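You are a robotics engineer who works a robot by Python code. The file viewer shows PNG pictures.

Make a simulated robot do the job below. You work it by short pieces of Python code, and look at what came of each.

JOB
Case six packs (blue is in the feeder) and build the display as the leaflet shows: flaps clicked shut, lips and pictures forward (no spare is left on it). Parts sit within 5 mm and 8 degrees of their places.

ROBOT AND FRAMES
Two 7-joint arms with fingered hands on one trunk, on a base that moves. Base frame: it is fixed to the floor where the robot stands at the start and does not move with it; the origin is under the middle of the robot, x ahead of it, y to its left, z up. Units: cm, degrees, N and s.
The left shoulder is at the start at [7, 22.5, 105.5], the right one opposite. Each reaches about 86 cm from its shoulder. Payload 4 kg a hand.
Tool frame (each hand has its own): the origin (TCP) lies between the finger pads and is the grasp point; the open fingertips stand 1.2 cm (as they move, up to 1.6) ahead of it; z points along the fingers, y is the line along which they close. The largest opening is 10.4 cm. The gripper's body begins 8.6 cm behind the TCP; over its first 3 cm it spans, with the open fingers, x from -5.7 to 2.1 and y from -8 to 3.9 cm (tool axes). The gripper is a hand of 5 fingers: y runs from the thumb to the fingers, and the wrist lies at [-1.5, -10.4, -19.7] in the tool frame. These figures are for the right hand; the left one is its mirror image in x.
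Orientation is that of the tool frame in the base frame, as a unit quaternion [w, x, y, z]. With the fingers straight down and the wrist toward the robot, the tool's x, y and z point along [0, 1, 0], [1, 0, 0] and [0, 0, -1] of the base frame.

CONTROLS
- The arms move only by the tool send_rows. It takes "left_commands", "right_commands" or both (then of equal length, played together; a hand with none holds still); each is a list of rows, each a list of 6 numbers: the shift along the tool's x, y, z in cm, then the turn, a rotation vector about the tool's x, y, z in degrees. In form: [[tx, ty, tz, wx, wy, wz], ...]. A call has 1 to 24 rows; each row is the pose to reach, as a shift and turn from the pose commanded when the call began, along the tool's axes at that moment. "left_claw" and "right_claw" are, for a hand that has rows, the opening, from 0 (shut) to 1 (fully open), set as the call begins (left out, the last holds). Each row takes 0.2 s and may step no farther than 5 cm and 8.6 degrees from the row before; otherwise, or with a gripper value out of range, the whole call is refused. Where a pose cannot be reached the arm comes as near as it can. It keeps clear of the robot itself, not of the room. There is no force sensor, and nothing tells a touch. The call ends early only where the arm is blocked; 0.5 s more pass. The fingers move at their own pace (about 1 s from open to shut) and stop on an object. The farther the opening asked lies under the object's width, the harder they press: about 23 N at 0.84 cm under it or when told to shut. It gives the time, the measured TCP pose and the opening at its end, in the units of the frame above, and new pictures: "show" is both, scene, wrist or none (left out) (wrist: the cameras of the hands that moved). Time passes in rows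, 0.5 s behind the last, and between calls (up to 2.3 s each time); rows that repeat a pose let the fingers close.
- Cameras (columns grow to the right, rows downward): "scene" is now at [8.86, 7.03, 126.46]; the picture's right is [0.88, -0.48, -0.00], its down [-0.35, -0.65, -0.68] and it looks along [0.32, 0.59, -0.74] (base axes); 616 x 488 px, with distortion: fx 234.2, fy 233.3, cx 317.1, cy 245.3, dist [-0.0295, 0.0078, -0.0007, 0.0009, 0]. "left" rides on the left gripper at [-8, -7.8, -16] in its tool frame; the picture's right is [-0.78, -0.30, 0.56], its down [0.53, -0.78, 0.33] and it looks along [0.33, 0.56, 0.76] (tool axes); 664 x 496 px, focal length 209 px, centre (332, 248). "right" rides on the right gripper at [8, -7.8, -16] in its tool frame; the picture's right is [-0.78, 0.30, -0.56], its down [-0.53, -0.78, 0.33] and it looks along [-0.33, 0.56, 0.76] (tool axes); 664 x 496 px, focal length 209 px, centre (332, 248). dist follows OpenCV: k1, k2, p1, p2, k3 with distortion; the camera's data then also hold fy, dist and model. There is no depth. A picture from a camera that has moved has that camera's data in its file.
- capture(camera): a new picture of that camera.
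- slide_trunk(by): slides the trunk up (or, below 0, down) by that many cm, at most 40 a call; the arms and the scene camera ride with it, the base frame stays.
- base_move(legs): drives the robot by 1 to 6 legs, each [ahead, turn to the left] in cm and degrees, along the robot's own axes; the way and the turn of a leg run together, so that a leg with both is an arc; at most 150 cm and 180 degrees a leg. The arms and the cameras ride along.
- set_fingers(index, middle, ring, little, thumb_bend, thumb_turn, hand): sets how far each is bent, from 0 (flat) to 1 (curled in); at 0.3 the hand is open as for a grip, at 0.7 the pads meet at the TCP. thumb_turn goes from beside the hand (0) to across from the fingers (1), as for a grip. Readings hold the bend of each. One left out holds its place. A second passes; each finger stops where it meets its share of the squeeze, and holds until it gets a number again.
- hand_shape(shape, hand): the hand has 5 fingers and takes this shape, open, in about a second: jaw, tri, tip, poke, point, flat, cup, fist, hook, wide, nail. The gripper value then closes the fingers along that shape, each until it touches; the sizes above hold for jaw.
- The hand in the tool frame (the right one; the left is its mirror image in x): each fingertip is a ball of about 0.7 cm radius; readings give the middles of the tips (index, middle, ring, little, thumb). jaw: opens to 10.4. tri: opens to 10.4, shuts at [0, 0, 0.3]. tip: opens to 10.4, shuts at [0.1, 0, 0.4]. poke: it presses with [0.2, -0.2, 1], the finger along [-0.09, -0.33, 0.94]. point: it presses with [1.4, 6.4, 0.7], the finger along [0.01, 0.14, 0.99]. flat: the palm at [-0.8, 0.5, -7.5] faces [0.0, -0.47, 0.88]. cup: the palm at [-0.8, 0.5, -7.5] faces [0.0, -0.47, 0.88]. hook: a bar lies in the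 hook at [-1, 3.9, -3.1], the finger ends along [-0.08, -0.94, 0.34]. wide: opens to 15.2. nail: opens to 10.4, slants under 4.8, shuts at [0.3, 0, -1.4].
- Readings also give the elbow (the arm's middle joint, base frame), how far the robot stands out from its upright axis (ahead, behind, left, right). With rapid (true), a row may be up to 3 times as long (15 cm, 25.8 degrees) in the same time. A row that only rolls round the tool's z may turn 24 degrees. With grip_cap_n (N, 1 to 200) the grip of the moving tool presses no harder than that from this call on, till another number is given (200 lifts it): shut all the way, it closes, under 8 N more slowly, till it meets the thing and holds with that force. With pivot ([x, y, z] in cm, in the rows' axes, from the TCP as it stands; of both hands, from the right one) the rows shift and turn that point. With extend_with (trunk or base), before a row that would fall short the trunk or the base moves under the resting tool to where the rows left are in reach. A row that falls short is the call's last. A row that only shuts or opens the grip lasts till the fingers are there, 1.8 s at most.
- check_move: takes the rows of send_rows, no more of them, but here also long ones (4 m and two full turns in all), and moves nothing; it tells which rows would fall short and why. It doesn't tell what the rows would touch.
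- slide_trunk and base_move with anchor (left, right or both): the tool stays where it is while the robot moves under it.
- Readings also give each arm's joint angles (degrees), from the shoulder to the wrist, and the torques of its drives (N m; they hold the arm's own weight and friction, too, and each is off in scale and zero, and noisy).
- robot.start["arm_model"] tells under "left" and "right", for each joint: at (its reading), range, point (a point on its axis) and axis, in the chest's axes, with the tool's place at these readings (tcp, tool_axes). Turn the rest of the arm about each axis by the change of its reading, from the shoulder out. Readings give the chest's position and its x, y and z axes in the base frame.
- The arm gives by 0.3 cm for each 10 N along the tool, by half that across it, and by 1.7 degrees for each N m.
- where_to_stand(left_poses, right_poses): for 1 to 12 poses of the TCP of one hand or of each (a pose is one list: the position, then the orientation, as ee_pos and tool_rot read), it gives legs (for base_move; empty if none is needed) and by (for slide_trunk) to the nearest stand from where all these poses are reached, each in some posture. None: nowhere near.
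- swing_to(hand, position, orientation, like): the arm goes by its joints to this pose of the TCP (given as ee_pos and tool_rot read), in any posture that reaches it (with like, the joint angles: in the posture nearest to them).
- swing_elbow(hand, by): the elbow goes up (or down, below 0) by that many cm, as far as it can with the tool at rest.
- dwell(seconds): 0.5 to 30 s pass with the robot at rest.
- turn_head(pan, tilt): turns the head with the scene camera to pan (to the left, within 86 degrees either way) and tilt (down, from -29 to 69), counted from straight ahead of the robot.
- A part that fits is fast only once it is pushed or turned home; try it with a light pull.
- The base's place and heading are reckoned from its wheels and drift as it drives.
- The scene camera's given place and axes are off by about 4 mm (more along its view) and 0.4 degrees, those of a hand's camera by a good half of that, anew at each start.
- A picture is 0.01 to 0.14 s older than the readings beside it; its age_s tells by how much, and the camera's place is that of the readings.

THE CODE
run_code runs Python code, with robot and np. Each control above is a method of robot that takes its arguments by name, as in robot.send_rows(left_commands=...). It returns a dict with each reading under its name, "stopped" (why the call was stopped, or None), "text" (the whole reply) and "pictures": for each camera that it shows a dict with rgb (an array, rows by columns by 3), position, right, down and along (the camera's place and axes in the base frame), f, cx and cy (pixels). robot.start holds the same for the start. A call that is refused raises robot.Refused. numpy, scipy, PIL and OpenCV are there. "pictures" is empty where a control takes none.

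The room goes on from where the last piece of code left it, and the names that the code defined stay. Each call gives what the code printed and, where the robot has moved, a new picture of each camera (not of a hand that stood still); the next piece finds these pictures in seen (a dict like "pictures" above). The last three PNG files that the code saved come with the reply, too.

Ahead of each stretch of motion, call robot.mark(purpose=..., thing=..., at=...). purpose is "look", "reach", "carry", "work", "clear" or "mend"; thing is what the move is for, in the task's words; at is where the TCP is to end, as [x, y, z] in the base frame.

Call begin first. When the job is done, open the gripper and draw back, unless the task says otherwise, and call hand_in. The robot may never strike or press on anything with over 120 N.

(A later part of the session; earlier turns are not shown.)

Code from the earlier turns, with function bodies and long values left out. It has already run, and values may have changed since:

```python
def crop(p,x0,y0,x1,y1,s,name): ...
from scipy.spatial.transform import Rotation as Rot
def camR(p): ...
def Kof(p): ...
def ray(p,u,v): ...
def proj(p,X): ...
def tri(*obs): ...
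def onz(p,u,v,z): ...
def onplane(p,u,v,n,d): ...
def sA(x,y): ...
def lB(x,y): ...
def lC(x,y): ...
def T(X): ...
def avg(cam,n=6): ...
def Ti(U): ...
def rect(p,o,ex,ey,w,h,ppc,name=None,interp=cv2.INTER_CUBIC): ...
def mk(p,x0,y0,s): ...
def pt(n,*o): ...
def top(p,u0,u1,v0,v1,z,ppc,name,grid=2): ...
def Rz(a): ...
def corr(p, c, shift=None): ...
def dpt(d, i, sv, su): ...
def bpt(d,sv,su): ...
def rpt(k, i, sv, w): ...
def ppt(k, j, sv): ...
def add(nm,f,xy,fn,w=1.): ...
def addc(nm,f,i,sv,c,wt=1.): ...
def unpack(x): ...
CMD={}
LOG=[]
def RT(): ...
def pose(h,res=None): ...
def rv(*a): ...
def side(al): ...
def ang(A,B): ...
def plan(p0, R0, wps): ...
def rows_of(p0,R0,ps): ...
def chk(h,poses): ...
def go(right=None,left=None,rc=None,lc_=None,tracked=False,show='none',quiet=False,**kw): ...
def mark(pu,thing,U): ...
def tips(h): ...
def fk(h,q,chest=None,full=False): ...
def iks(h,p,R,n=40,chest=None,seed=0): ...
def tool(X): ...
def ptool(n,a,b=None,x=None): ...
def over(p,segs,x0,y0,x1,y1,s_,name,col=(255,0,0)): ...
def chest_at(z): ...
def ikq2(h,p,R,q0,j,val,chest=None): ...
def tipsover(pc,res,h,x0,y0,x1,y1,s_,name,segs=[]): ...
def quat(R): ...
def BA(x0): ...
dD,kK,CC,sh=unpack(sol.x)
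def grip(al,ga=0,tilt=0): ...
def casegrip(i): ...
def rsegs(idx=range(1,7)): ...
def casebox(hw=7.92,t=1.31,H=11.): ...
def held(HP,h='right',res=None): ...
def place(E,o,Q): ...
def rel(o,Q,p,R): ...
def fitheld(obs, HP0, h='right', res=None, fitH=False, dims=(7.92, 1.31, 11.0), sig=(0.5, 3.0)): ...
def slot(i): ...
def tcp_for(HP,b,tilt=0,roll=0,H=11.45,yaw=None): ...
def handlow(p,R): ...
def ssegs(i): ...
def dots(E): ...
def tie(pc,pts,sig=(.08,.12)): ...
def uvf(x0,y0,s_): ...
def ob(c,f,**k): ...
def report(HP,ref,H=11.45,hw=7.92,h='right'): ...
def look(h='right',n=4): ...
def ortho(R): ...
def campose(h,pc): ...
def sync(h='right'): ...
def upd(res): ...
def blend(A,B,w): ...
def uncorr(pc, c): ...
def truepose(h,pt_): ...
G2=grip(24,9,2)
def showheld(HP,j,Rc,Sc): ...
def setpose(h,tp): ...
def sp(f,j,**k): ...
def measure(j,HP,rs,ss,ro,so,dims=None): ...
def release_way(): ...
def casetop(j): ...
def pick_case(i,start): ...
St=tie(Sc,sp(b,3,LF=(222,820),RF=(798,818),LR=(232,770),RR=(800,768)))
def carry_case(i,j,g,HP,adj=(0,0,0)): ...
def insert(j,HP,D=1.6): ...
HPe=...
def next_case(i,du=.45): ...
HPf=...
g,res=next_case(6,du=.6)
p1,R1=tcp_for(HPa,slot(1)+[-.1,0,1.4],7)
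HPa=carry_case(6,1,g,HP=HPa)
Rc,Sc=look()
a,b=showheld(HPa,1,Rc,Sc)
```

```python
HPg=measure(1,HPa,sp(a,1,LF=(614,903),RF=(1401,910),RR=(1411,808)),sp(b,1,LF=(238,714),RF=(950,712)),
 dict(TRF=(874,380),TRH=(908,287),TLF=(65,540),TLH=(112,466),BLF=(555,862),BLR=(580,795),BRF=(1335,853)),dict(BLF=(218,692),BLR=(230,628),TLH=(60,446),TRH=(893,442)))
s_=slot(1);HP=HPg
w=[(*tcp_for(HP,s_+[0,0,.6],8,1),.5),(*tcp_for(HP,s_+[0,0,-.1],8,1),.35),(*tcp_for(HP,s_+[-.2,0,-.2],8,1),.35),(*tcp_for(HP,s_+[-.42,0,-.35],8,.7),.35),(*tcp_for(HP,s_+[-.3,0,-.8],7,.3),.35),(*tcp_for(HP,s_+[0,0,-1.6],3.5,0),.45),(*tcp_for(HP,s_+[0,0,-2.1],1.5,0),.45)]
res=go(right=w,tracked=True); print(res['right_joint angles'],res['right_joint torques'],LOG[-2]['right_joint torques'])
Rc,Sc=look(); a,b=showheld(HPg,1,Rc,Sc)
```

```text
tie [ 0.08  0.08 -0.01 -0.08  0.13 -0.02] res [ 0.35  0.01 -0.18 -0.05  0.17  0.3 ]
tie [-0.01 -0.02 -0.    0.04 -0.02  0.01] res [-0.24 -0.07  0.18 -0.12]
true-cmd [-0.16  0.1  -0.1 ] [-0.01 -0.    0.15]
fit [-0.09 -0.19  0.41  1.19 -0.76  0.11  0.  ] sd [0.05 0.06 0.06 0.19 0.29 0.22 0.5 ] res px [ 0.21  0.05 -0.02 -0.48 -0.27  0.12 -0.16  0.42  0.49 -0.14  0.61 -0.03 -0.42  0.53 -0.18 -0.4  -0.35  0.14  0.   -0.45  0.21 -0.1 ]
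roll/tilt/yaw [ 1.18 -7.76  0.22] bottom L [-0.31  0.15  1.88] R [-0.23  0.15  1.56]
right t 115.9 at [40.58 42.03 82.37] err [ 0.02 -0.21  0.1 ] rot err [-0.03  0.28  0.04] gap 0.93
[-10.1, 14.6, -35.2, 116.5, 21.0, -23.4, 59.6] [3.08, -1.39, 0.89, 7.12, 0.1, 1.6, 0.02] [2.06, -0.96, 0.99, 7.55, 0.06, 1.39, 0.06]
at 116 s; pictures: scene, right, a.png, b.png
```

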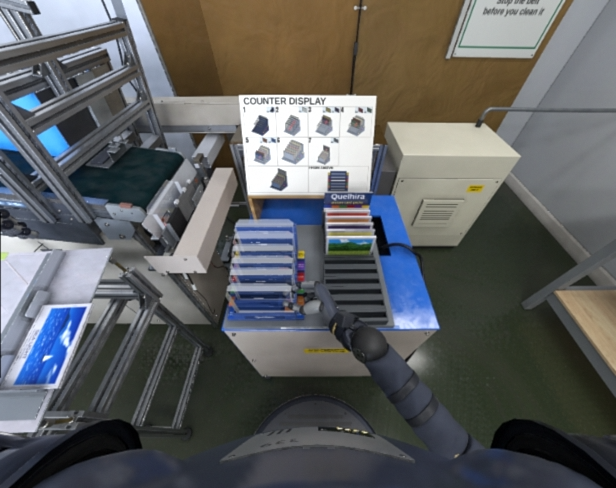

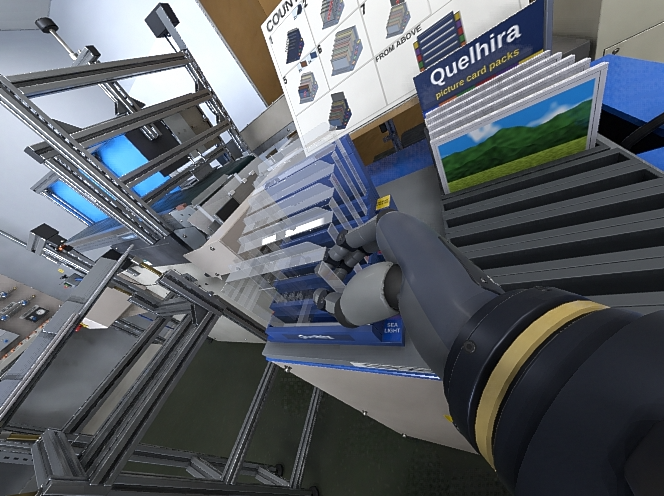

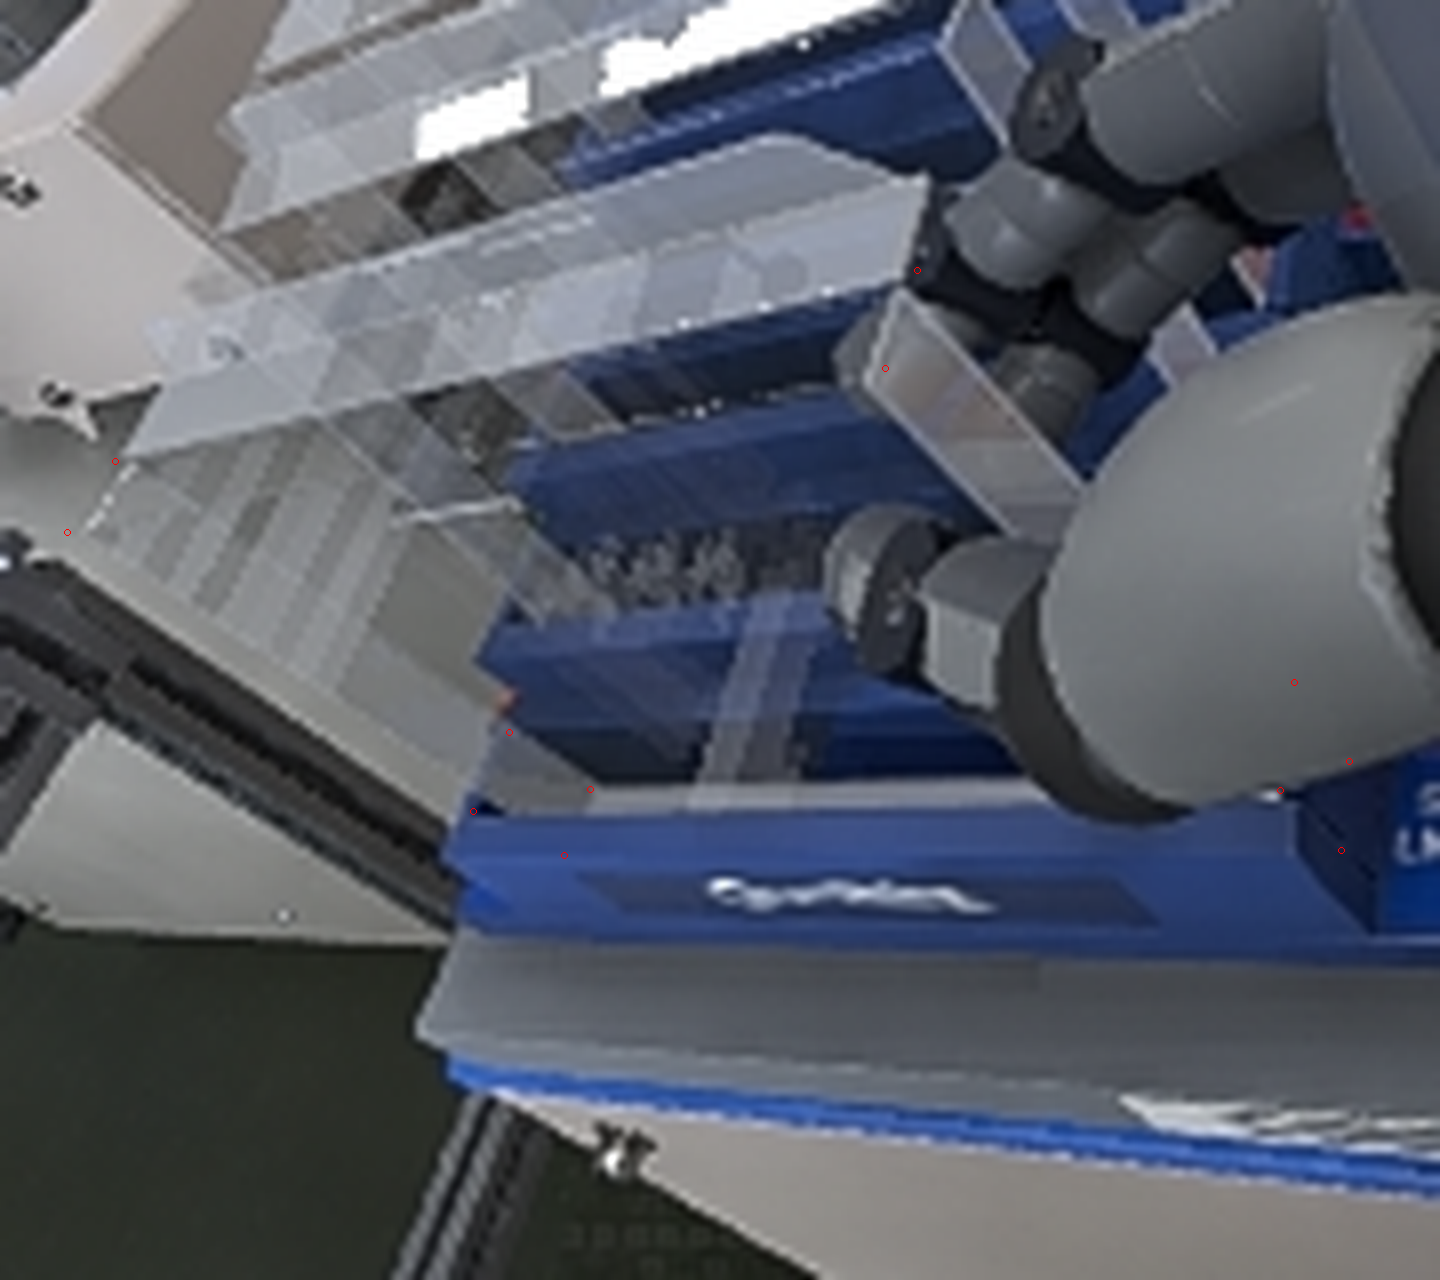

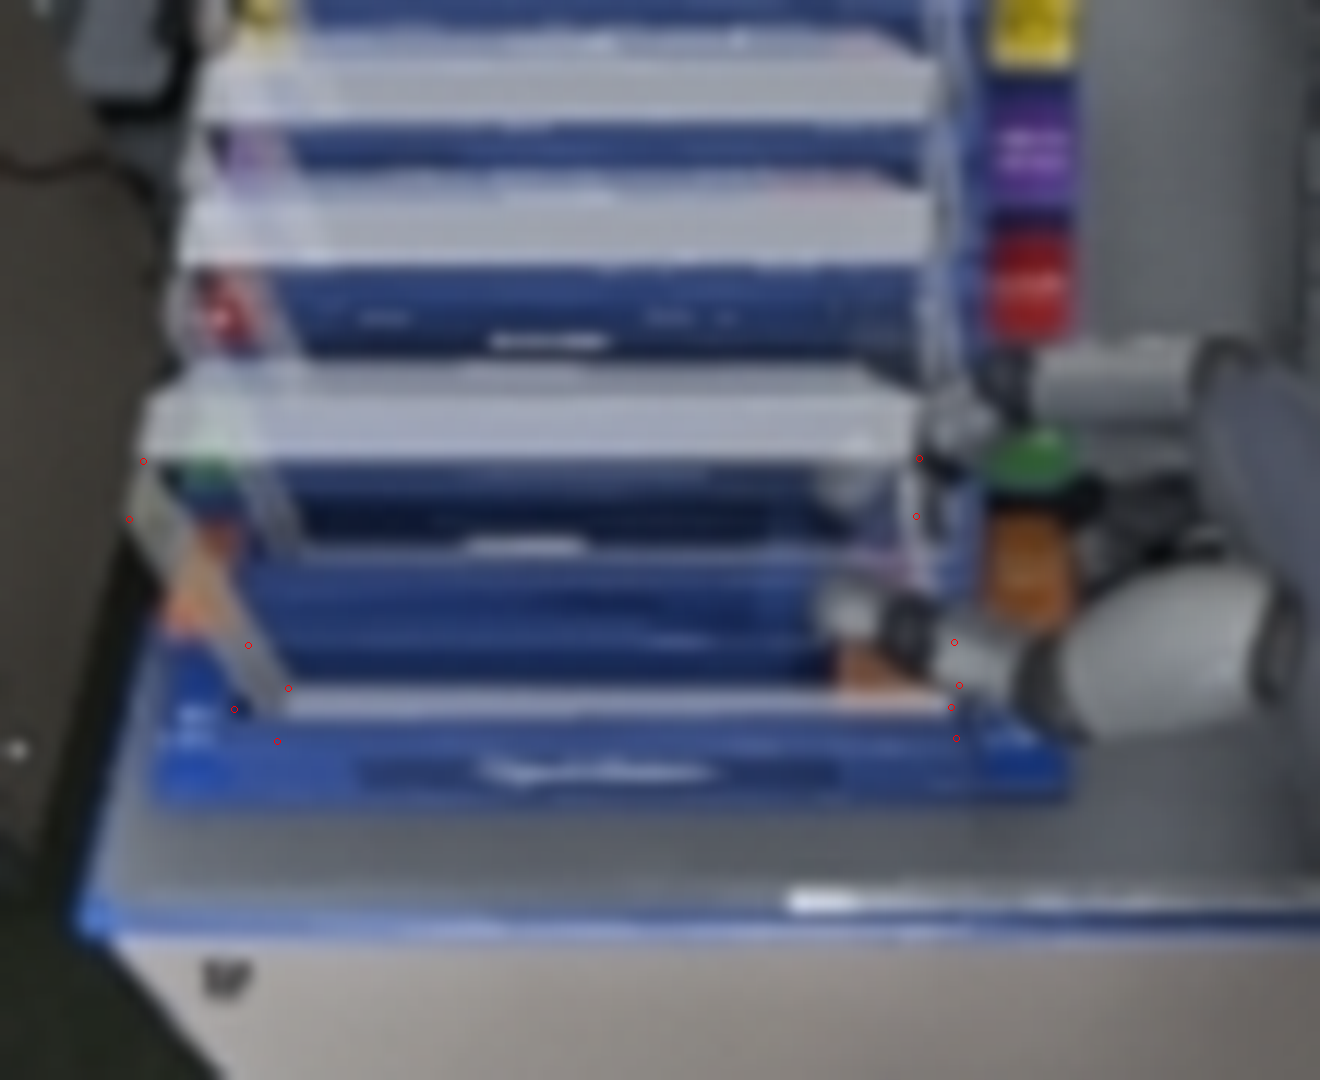

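```python
p,R=CMD['right']; mark("clear","case 6",p+[-.5,-6,2.5])
res=go(right=[(p,R,1),(p,R,1),(p,R,1),(p+[0,-2.2,.35],R,.8),(p+[-.5,-6,2.5],R,2.2)],rc=.175,tracked=True,quiet=True)
GD=grip(90,6)
def packtop(j): return np.array([kK[0]+kK[9]+(j-1)*kK[10]+.32,kK[1]-.05,kK[2]+kK[12]])
w=[([46,30,90],grip(55,8),3.5),(packtop(2)+[-6,0,7.5],GD,3.5),(packtop(2)+[0,0,3.2],GD,2.2)]
print(chk('right',plan(*CMD['right'],w)))
mark("reach","yellow pack",packtop(2)-[0,0,.4])
res=go(right=w,rc=.11,tracked=True); print(res['right_joint angles'],res['right_fingertips'])
Rc,Sc=look()
crop(Rc,60,120,460,480,3.5,'a.png'); crop(Sc,215,180,400,330,7,'b.png')
```

```text
every row is in reach
right fingertips at the last pose, as now bent (base frame): [[49.1, 50.1, 85.8], [49.9, 48.5, 85.8], [47.9, 45.8, 91.4], [48.2, 44.7, 92.1], [46.5, 47.9, 85.5]]
right t 122.1 at [64.09 23.72 85.79] err [ 0.02 -0.24 -0.06] rot err [ 0.17 -0.02 -0.11] gap 0.98
[43.7, 19.6, -42.5, 93.3, 15.3, -80.4, 41.2] [[0.92, 1.16, 0.46], [-0.9, 1.21, 0.41], [-2.49, -0.76, -5.6], [-3.58, -0.87, -6.17], [0.03, -1.34, 0.3]]
at 122 s; pictures: scene, right, a.png, b.png
```

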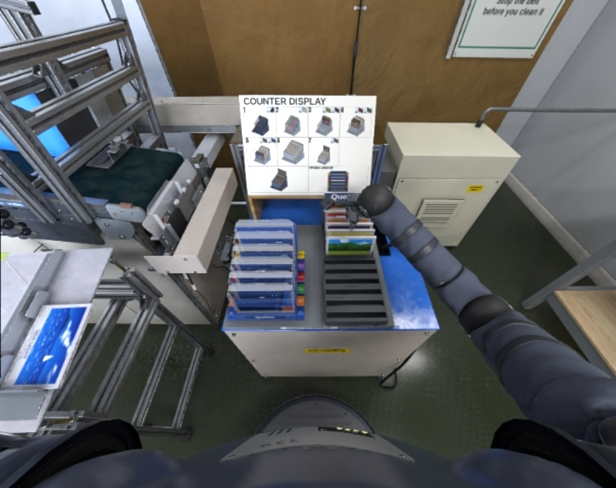

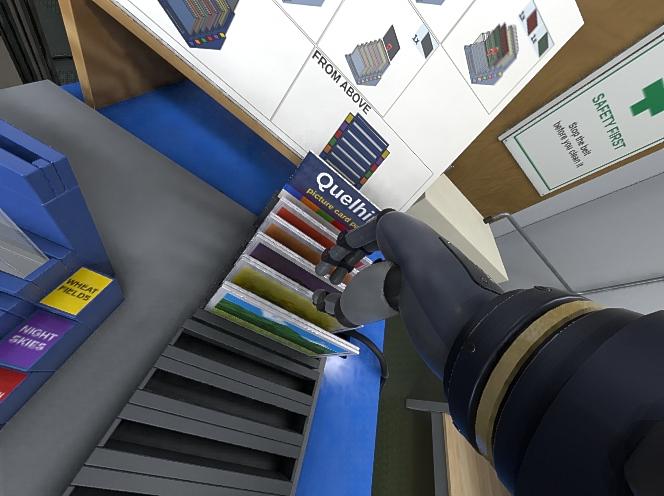

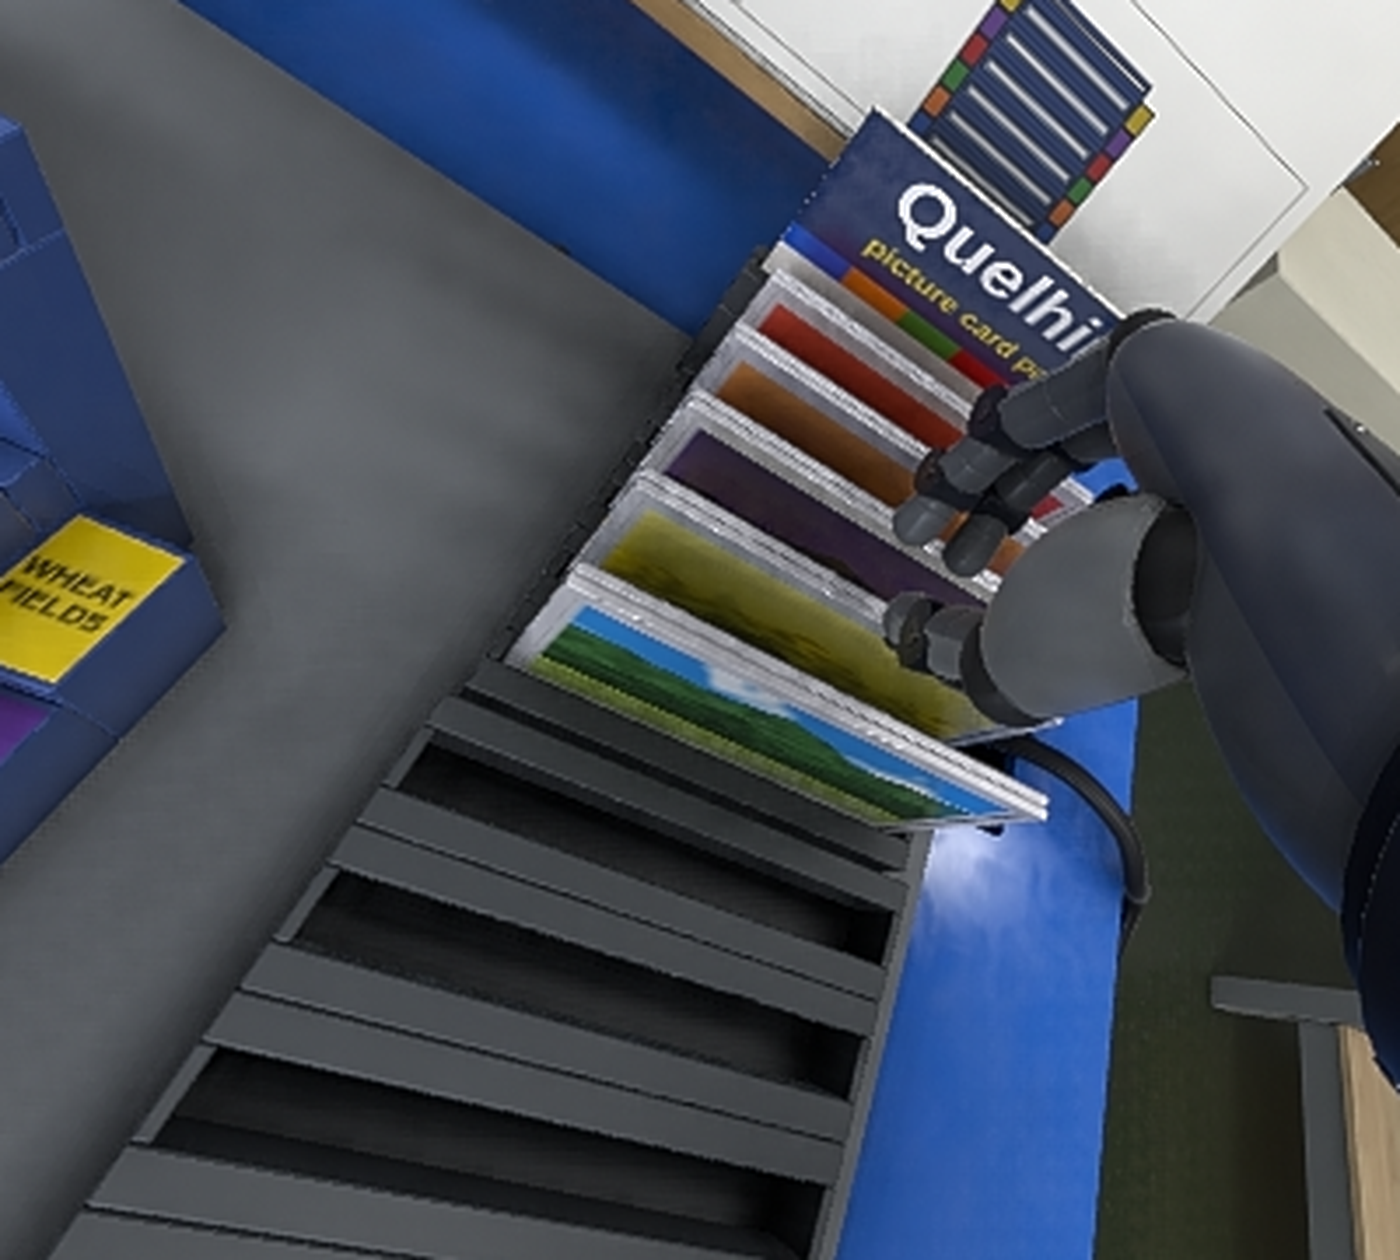

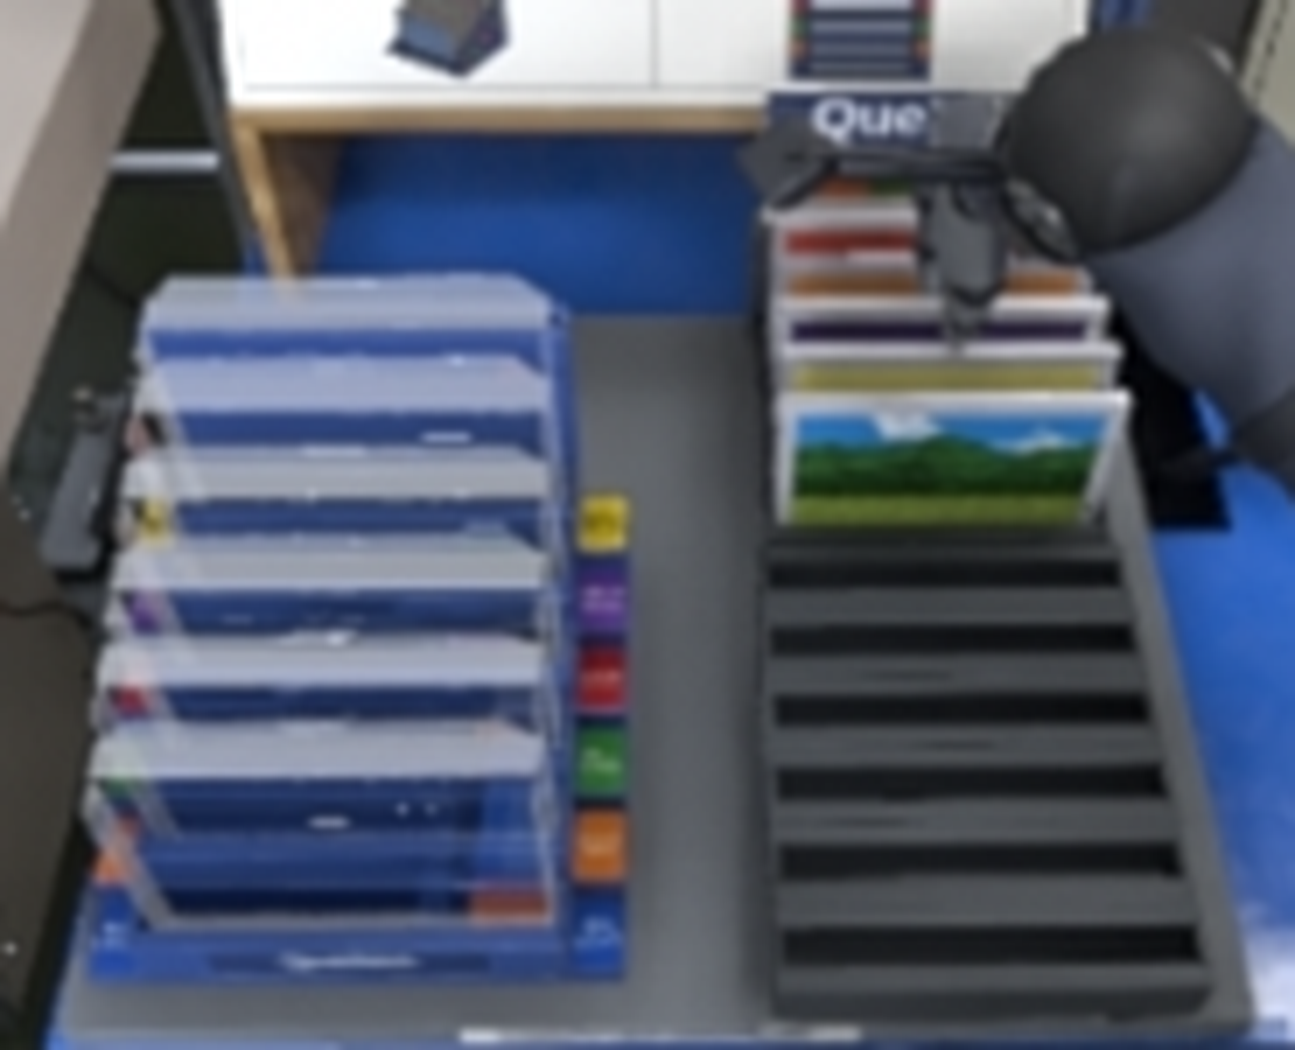

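```python
Rp=Rc;Sp=Sc
def packbox(hw=7.6,t=.64,H=10.8): return casebox(hw,t,H)
D_=[[Ti(packtop(j)+[su*.32,sv*7.6,0])] for j in range(1,6) for su in (1,-1) for sv in (1,-1)]
tipsover(Rc,res,'right',195,185,375,365,8,'a.png',D_)
b=uvf(215,180,7)
for j,pts in {1:[(90,778),(540,775)],2:[(103,686),(543,682)],3:[(117,588),(545,586)],4:[(125,498),(547,496)],5:[(133,410),(549,409)],6:[(143,330),(550,328)]}.items(): print(j,[T(onz(St if False else Sc,*b(*xy),casetop(j)[2]))-casetop(j)-[.655,0,0] for xy in pts])
print(campose('right',uncorr(Rc,CC['r']))[0],CMD['right'][0])
```

```text
1 [array([0.14, 7.77, 0.  ]), array([ 0.17, -8.17,  0.  ])]
2 [array([-0.08,  7.67,  0.  ]), array([-0.  , -8.19,  0.  ])]
3 [array([0.11, 7.61, 0.  ]), array([ 0.1 , -8.16,  0.  ])]
4 [array([0.12, 7.72, 0.  ]), array([ 0.1 , -8.14,  0.  ])]
5 [array([0.2 , 7.84, 0.  ]), array([ 0.13, -8.12,  0.  ])]
6 [array([0.02, 7.82, 0.  ]), array([ 0.01, -8.07, -0.  ])]
[64.16 23.82 85.85] [64.08 23.96 85.85]
at 122 s; pictures: a.png
```

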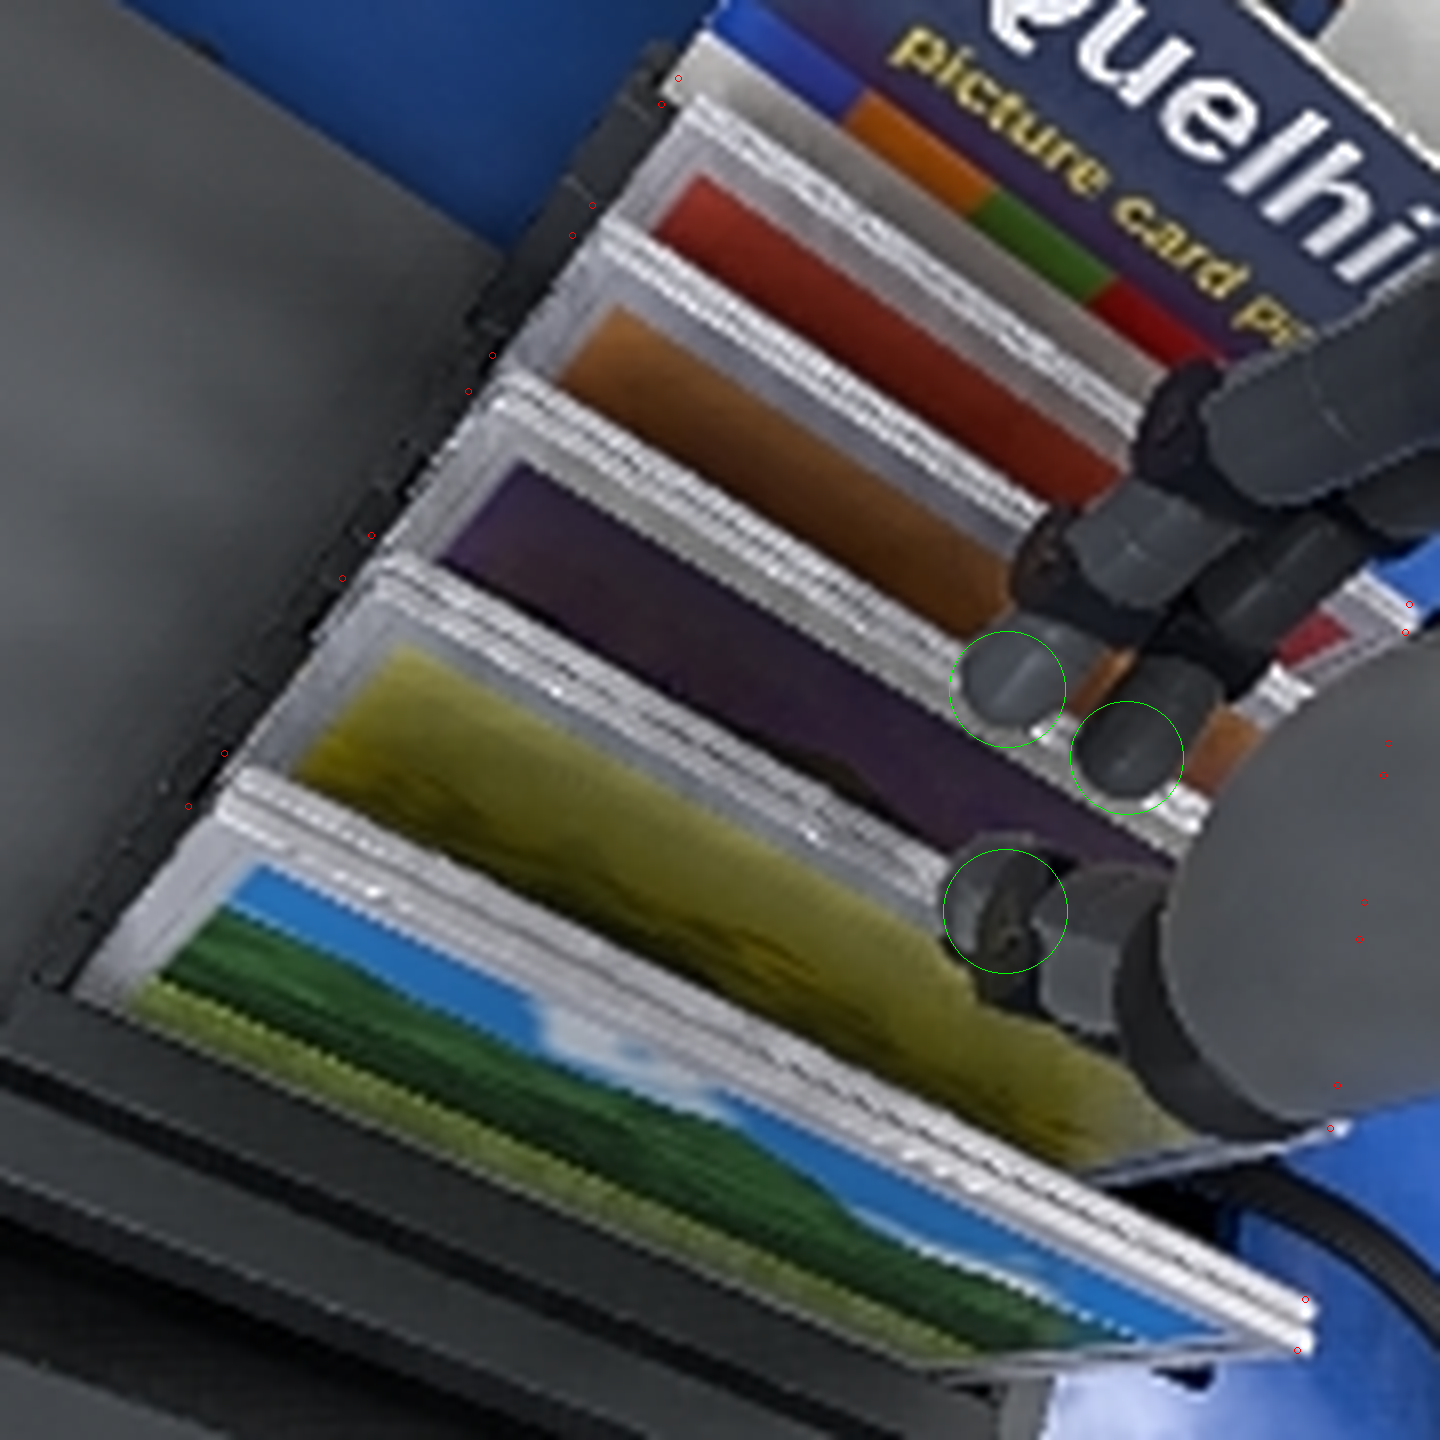

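```python
PD=(7.5,.64,10.8)
CMD['right']=(CMD['right'][0]+[.04,-.15,0],CMD['right'][1])
def packtop(j): return np.array([kK[0]+kK[9]+(j-1)*kK[10]+.32,23.76,kK[2]+kK[12]])
CO={1:.12,2:-.05,3:.1,4:.1,5:.15,6:.03}
def mouth(j): return casetop(j)+[CO[j],-.1,0]
def pack_lift(pj,cj,R=GD,du=.06,HP=None):
    g=packtop(pj)+[du,0,-.5]
    res=go(right=[(g+[0,0,1.6],R,1.2),(g,R,.6)],tracked=True,quiet=True,show='wrist'); Rg=res['pictures']['right']
    print('at grasp',pose('right')[0]-g,res['right_finger_gap'])
    HP=HP or rel(packtop(pj)+[-.05,0,0],np.eye(3),g,R)
    p1,R1=tcp_for(HP,mouth(cj)+[0,0,1.3],0,H=PD[2])
    mark("carry","pack to case %d"%cj,p1-[0,0,9])
    zc=max(p1[2]+1.6,96)
    w=[(g,R,1)]*4+[(g+[0,0,3.4],R,1.15),(g+[0,0,12],R,2.9),([g[0]-1.5,g[1]+2,max(95.5,zc-3.5)],R,3.2),([p1[0]-.5,g[1]+8,zc],R1,3.4),(p1+[-.4,-1,zc-p1[2]],R1,3.8),(p1,R1,.9)]
    res=go(right=w,rc=0,grip_cap_n=15,tracked=True); print(res['right_joint angles'],res['right_fingertips']); return HP,Rg
def mouthpts(j,o=None):
    o=mouth(j) if o is None else o
    return [[Ti(o+Rz(dD[3])@[su,sv*7.92,z])] for sv in (1,-1) for su,z in ((-.655,0),(.655,0),(2.115,.18))]
def showpack(HP,j,Rc,Sc,dims=None):
    E=place(casebox(*(dims or PD)),*held(HP)); D_=dots(E)+mouthpts(j)+(mouthpts(j-1) if j>1 else [])
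    over(Rc,D_,190,215,390,395,7,'a.png')
    y0=int(proj(Sc,Ti(casetop(j)))[0,1])-60
    over(Sc,D_,205,y0,325,y0+95,11,'b.png'); return uvf(190,215,7),uvf(205,y0,11)
HPp,Rg=pack_lift(2,6)
Rc,Sc=look(); a,b=showpack(HPp,6,Rc,Sc); crop(Rg,195,185,375,365,6,'c.png')
```

```text
at grasp [-0.22 -0.    0.01] 0.93
right t 129.2 at [ 57.77  49.19 101.7 ] err [0.16 0.11 0.04] rot err [ 0.11  0.08 -0.  ] gap 0.01
[89.4, -5.3, -80.7, 79.2, 45.1, -92.4, 79.3] [[0.83, 0.88, 0.49], [-1.06, 0.67, 0.33], [-2.51, -0.55, -6.58], [-3.72, -0.46, -7.01], [0.08, -0.94, 0.33]]
at 129 s; pictures: scene, right, a.png, b.png, c.png
```

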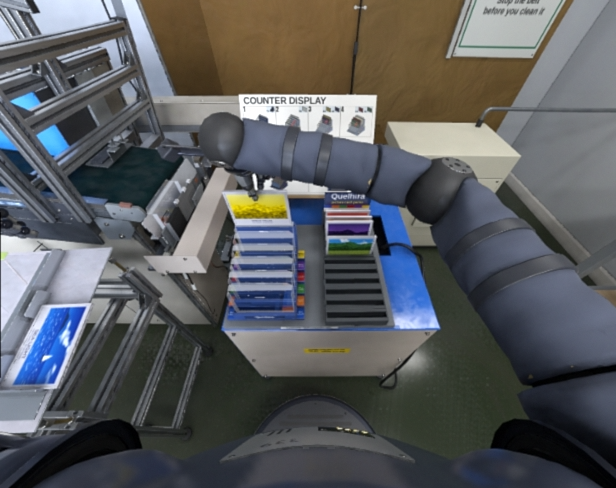

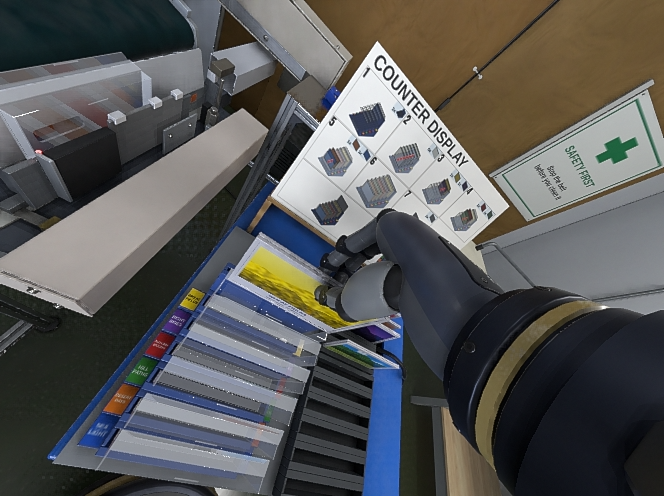

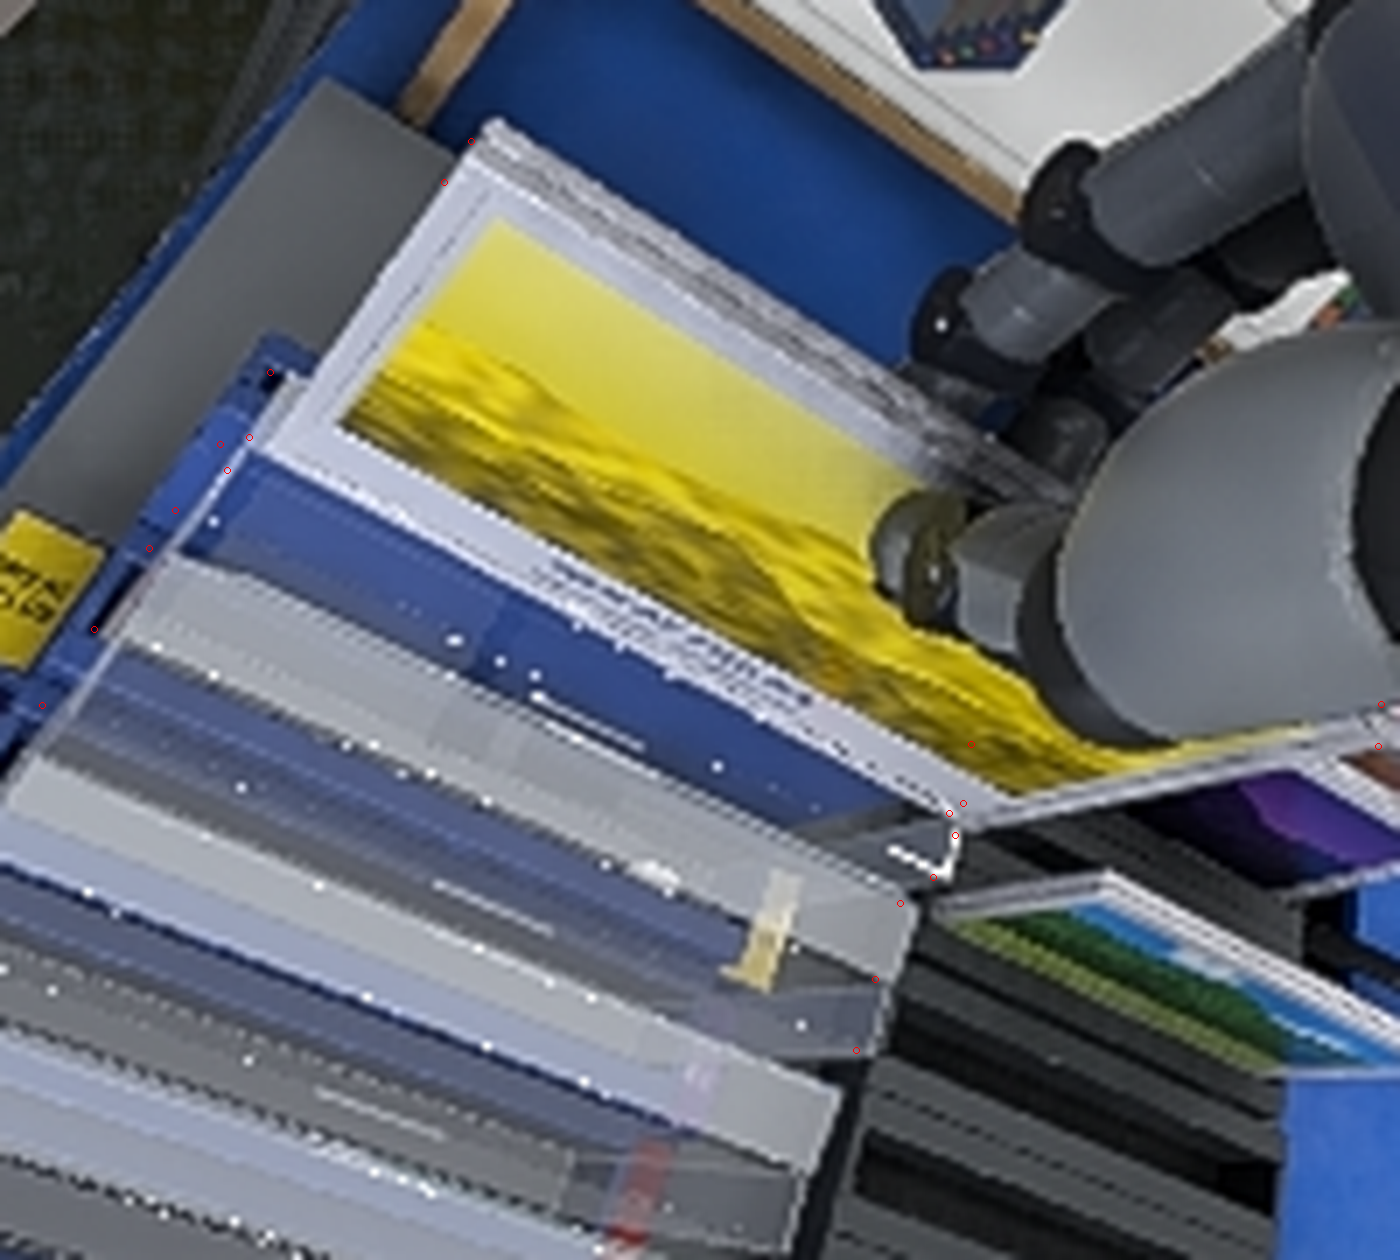

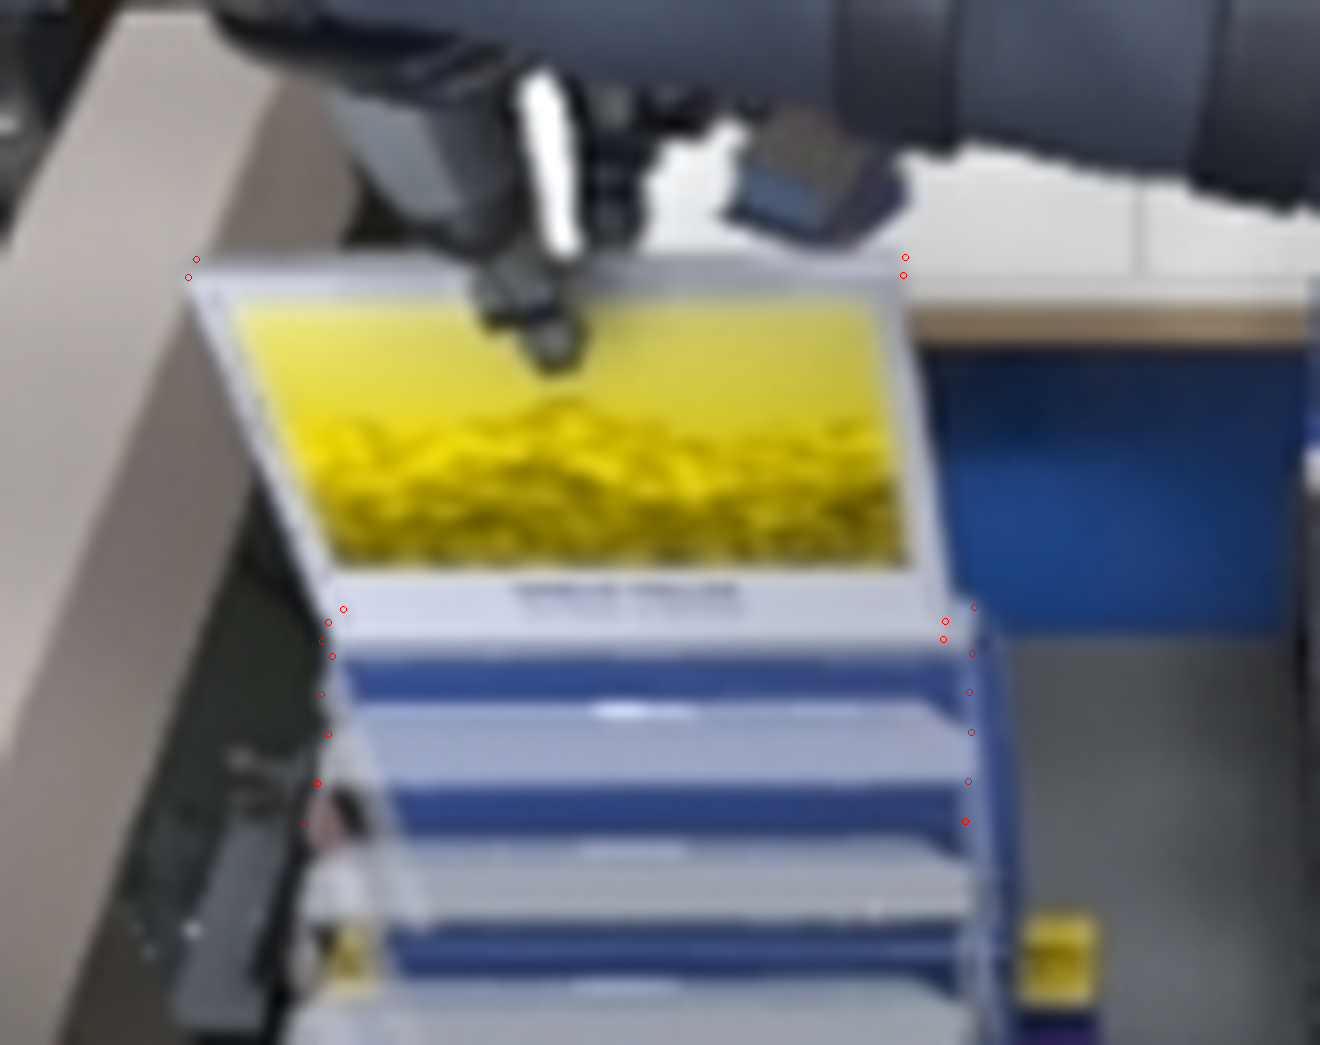

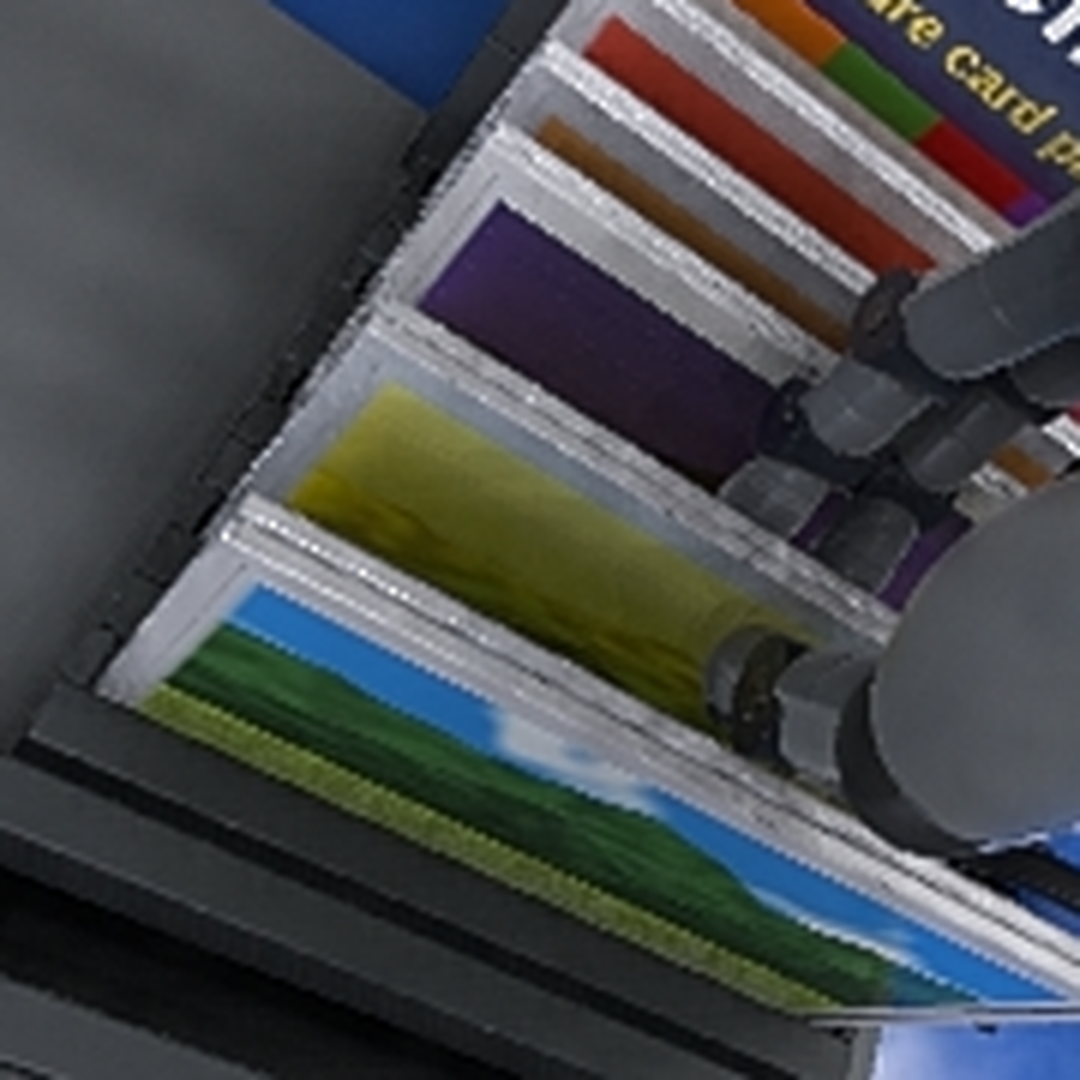

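```python
cp=campose('right',uncorr(Rc,CC['r'])); print(cp[0]-CMD['right'][0]); keep=CMD['right']; setpose('right',cp)
for n,xy in dict(LH=(243,448),LF=(195,518),RF=(945,878),RH=(958,815)).items(): print('c6',n,T(onz(Rc,*a(*xy),casetop(6)[2]))-casetop(6))
print('flapL',T(onz(Rc,*a(288,372),casetop(6)[2]+.18))-casetop(6))
for n,xy in dict(LH=(113,637),LF=(65,708),RF=(873,1055),RH=(893,985)).items(): print('c5',n,T(onz(Rc,*a(*xy),casetop(5)[2]))-casetop(5))
print('panel LR',T(onz(Rc,*a(268,335),dD[2]+dD[11]))-T(bpt(dD,1,1)))
obs=ob(Rc,a,TLF=(467,163),TLH=(495,118),BLF=(258,450),BRF=(962,830))+ob(Sc,b,TLF=(183,280),TRF=(903,277),BLF=(328,642),BRF=(950,640))
HPq=fitheld(obs,HPp,dims=PD,fitH=True); report(HPq,casetop(6),H=PD[2],hw=PD[0])
o,Q=held(HPq)
for n,(c_,f,xy) in dict(TL=(Rc,a,(497,217)),BL=(Rc,a,(340,425)),BR=(Rc,a,(1015,797)),sTL=(Sc,b,(228,303)),sTR=(Sc,b,(873,300)),sBL=(Sc,b,(338,570)),sBR=(Sc,b,(912,568))).items():
    nn=Ti(Q[:,0]); print(n,Q.T@(T(onplane(c_,*f(*xy),nn,nn@Ti(o)-.32))-o))
```

```text
[ 0.21  0.11 -0.06]
c6 LH [0.82 7.49 0.  ]
c6 LF [-0.58  7.51  0.  ]
c6 RF [-0.55 -8.29  0.  ]
c6 RH [ 0.71 -8.23  0.  ]
flapL [2.32 7.57 0.18]
c5 LH [0.84 7.52 0.  ]
c5 LF [-0.39  7.53  0.  ]
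c5 RF [-0.48 -8.41  0.  ]
c5 RH [ 0.82 -8.45  0.  ]
panel LR [ 0.03 -0.34  0.  ]
fit [ 0.15 -0.08  0.1  -0.48 -0.99 -1.53  0.19] sd [0.21 0.03 0.28 0.33 1.07 0.36 0.29] res px [-0.11 -0.28 -0.19  0.57 -0.35 -0.12 -0.13  0.15  1.41 -1.04  0.29 -0.32  1.02 -0.97  0.18 -0.16]
roll/tilt/yaw [-0.51 -0.92 -1.84] bottom L [ 0.81 -0.17  1.28] R [ 0.32 -0.16  1.41]
TL [-0.32  6.86 -0.67]
BL [-0.32  6.71 -8.36]
BR [-0.32 -6.75 -8.18]
sTL [-0.32  7.15 -0.91]
sTR [-0.32 -6.73 -0.71]
sBL [-0.32  6.95 -8.89]
sBR [-0.32 -6.76 -8.63]
at 129 s; pictures: none, as the robot has not moved
```

```python
def mouth(j): return casetop(j)+[CO[j],-.05,0]
MK=dict(LF=(-.655,1,0),LH=(.655,1,0),LP=(2.115,1,.18),RF=(-.655,-1,0),RH=(.655,-1,0),RP=(2.115,-1,.18))
def mp(f,j,**k): return [(Ti(mouth(j)+Rz(dD[3])@[MK[n][0],MK[n][1]*7.92,MK[n][2]]),f(*xy)) for n,xy in k.items()]
Rt=tie(Rc,mp(a,6,LH=(243,448),LF=(195,518),RF=(945,878),RH=(958,815),LP=(288,372))+mp(a,5,LH=(113,637),LF=(65,708),RF=(873,1055),RH=(893,985),LP=(168,555),RP=(918,905))+[(bpt(dD,1,1),a(268,335))],(.12,.25))
St=tie(Sc,mp(b,5,LH=(322,787),RH=(972,783))+mp(b,4,LH=(302,925),RH=(970,922)))
tp=truepose('right',Rt); print(tp[0]-keep[0],np.degrees(Rot.from_matrix(tp[1]@keep[1].T).as_rotvec())); setpose('right',tp)
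obs=ob(Rt,a,TLF=(467,163),TLH=(495,118),BLF=(258,450),BRF=(962,830))+ob(St,b,TLF=(183,280),TRF=(903,277),BLF=(328,642),BRF=(950,640))
HPq=fitheld(obs,HPp,dims=PD,fitH=True); report(HPq,mouth(6),H=PD[2],hw=PD[0])
HPq=fitheld(obs,HPp,dims=PD,sig=(.1,1.)); report(HPq,mouth(6),H=PD[2],hw=PD[0])
for n,xy in dict(BLF=(258,450),BRF=(962,830)).items(): print(n,[T(onz(Rt,*a(*xy),mouth(6)[2]+z))-mouth(6) for z in (1.0,1.4)])
```

```text
tie [-0.15 -0.05 -0.08  0.09 -0.29  0.14] res [-0.57  0.21 -0.03 -0.38  0.39  0.32  0.84  0.15 -0.08  0.79  0.14 -0.4  -0.27  0.27 -0.2  -0.23 -0.35 -0.46  0.1  -0.29 -0.4   0.12  0.23 -0.19]
tie [-0.03 -0.01 -0.    0.04 -0.08  0.01] res [-0.12 -0.06 -0.07  0.05  0.13 -0.09 -0.27 -0.06]
[ 0.17  0.38 -0.12] [ 0.29  0.1  -0.13]
fit [ 0.16 -0.08  0.15 -0.61 -1.07 -1.35  0.26] sd [0.18 0.03 0.23 0.27 0.93 0.33 0.25] res px [-0.   -0.29 -0.09  0.54 -0.14  0.1   0.17 -0.11  0.69 -0.65 -0.38  0.04  0.39 -0.45 -0.46  0.3 ]
roll/tilt/yaw [-0.33 -0.97 -1.59] bottom L [0.72 0.18 1.29] R [0.3  0.18 1.37]
fit [ 0.27 -0.09 -0.01 -0.54 -0.3  -1.27  0.  ] sd [0.11 0.03 0.12 0.28 0.46 0.33 0.5 ] res px [ 0.03 -0.35 -0.15  0.57 -0.25  0.09  0.41 -0.07  1.02 -0.39 -0.25  0.29  0.2  -0.61 -0.54  0.12]
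roll/tilt/yaw [-0.25 -0.19 -1.5 ] bottom L [0.68 0.19 1.13] R [0.29 0.2  1.2 ]
BLF [array([0.43, 7.68, 1.  ]), array([0.28, 7.69, 1.4 ])]
BRF [array([ 0.  , -7.35,  1.  ]), array([-0.14, -7.11,  1.4 ])]
at 129 s; pictures: none, as the robot has not moved
```

```python
def pack_enter(j,HP,h='right',D=1.3):
    m=mouth(j); H=PD[2]
    w=[(*tcp_for(HP,m+[0,0,.75],0,1,H),.35),(*tcp_for(HP,m+[0,0,-.3],0,1,H),.35),(*tcp_for(HP,m+[0,0,-D],0,0,H),.5)]
    res=go(**{h:w},tracked=True); print(res[h+'_joint torques'],LOG[-2][h+'_joint torques']); return res
res=pack_enter(6,HPq)
Rc,Sc=look(); a,b=showpack(HPq,6,Rc,Sc)
```

```text
right t 131.5 at [57.21 48.77 99.31] err [-0.12 -0.44  0.24] rot err [-0.26  0.07 -0.27] gap 0.09
[14.95, 0.52, 6.56, -0.15, -0.72, 0.27, 0.06] [15.88, 0.8, 7.35, 0.75, -0.92, 0.42, 0.09]
at 131 s; pictures: scene, right, a.png, b.png
```

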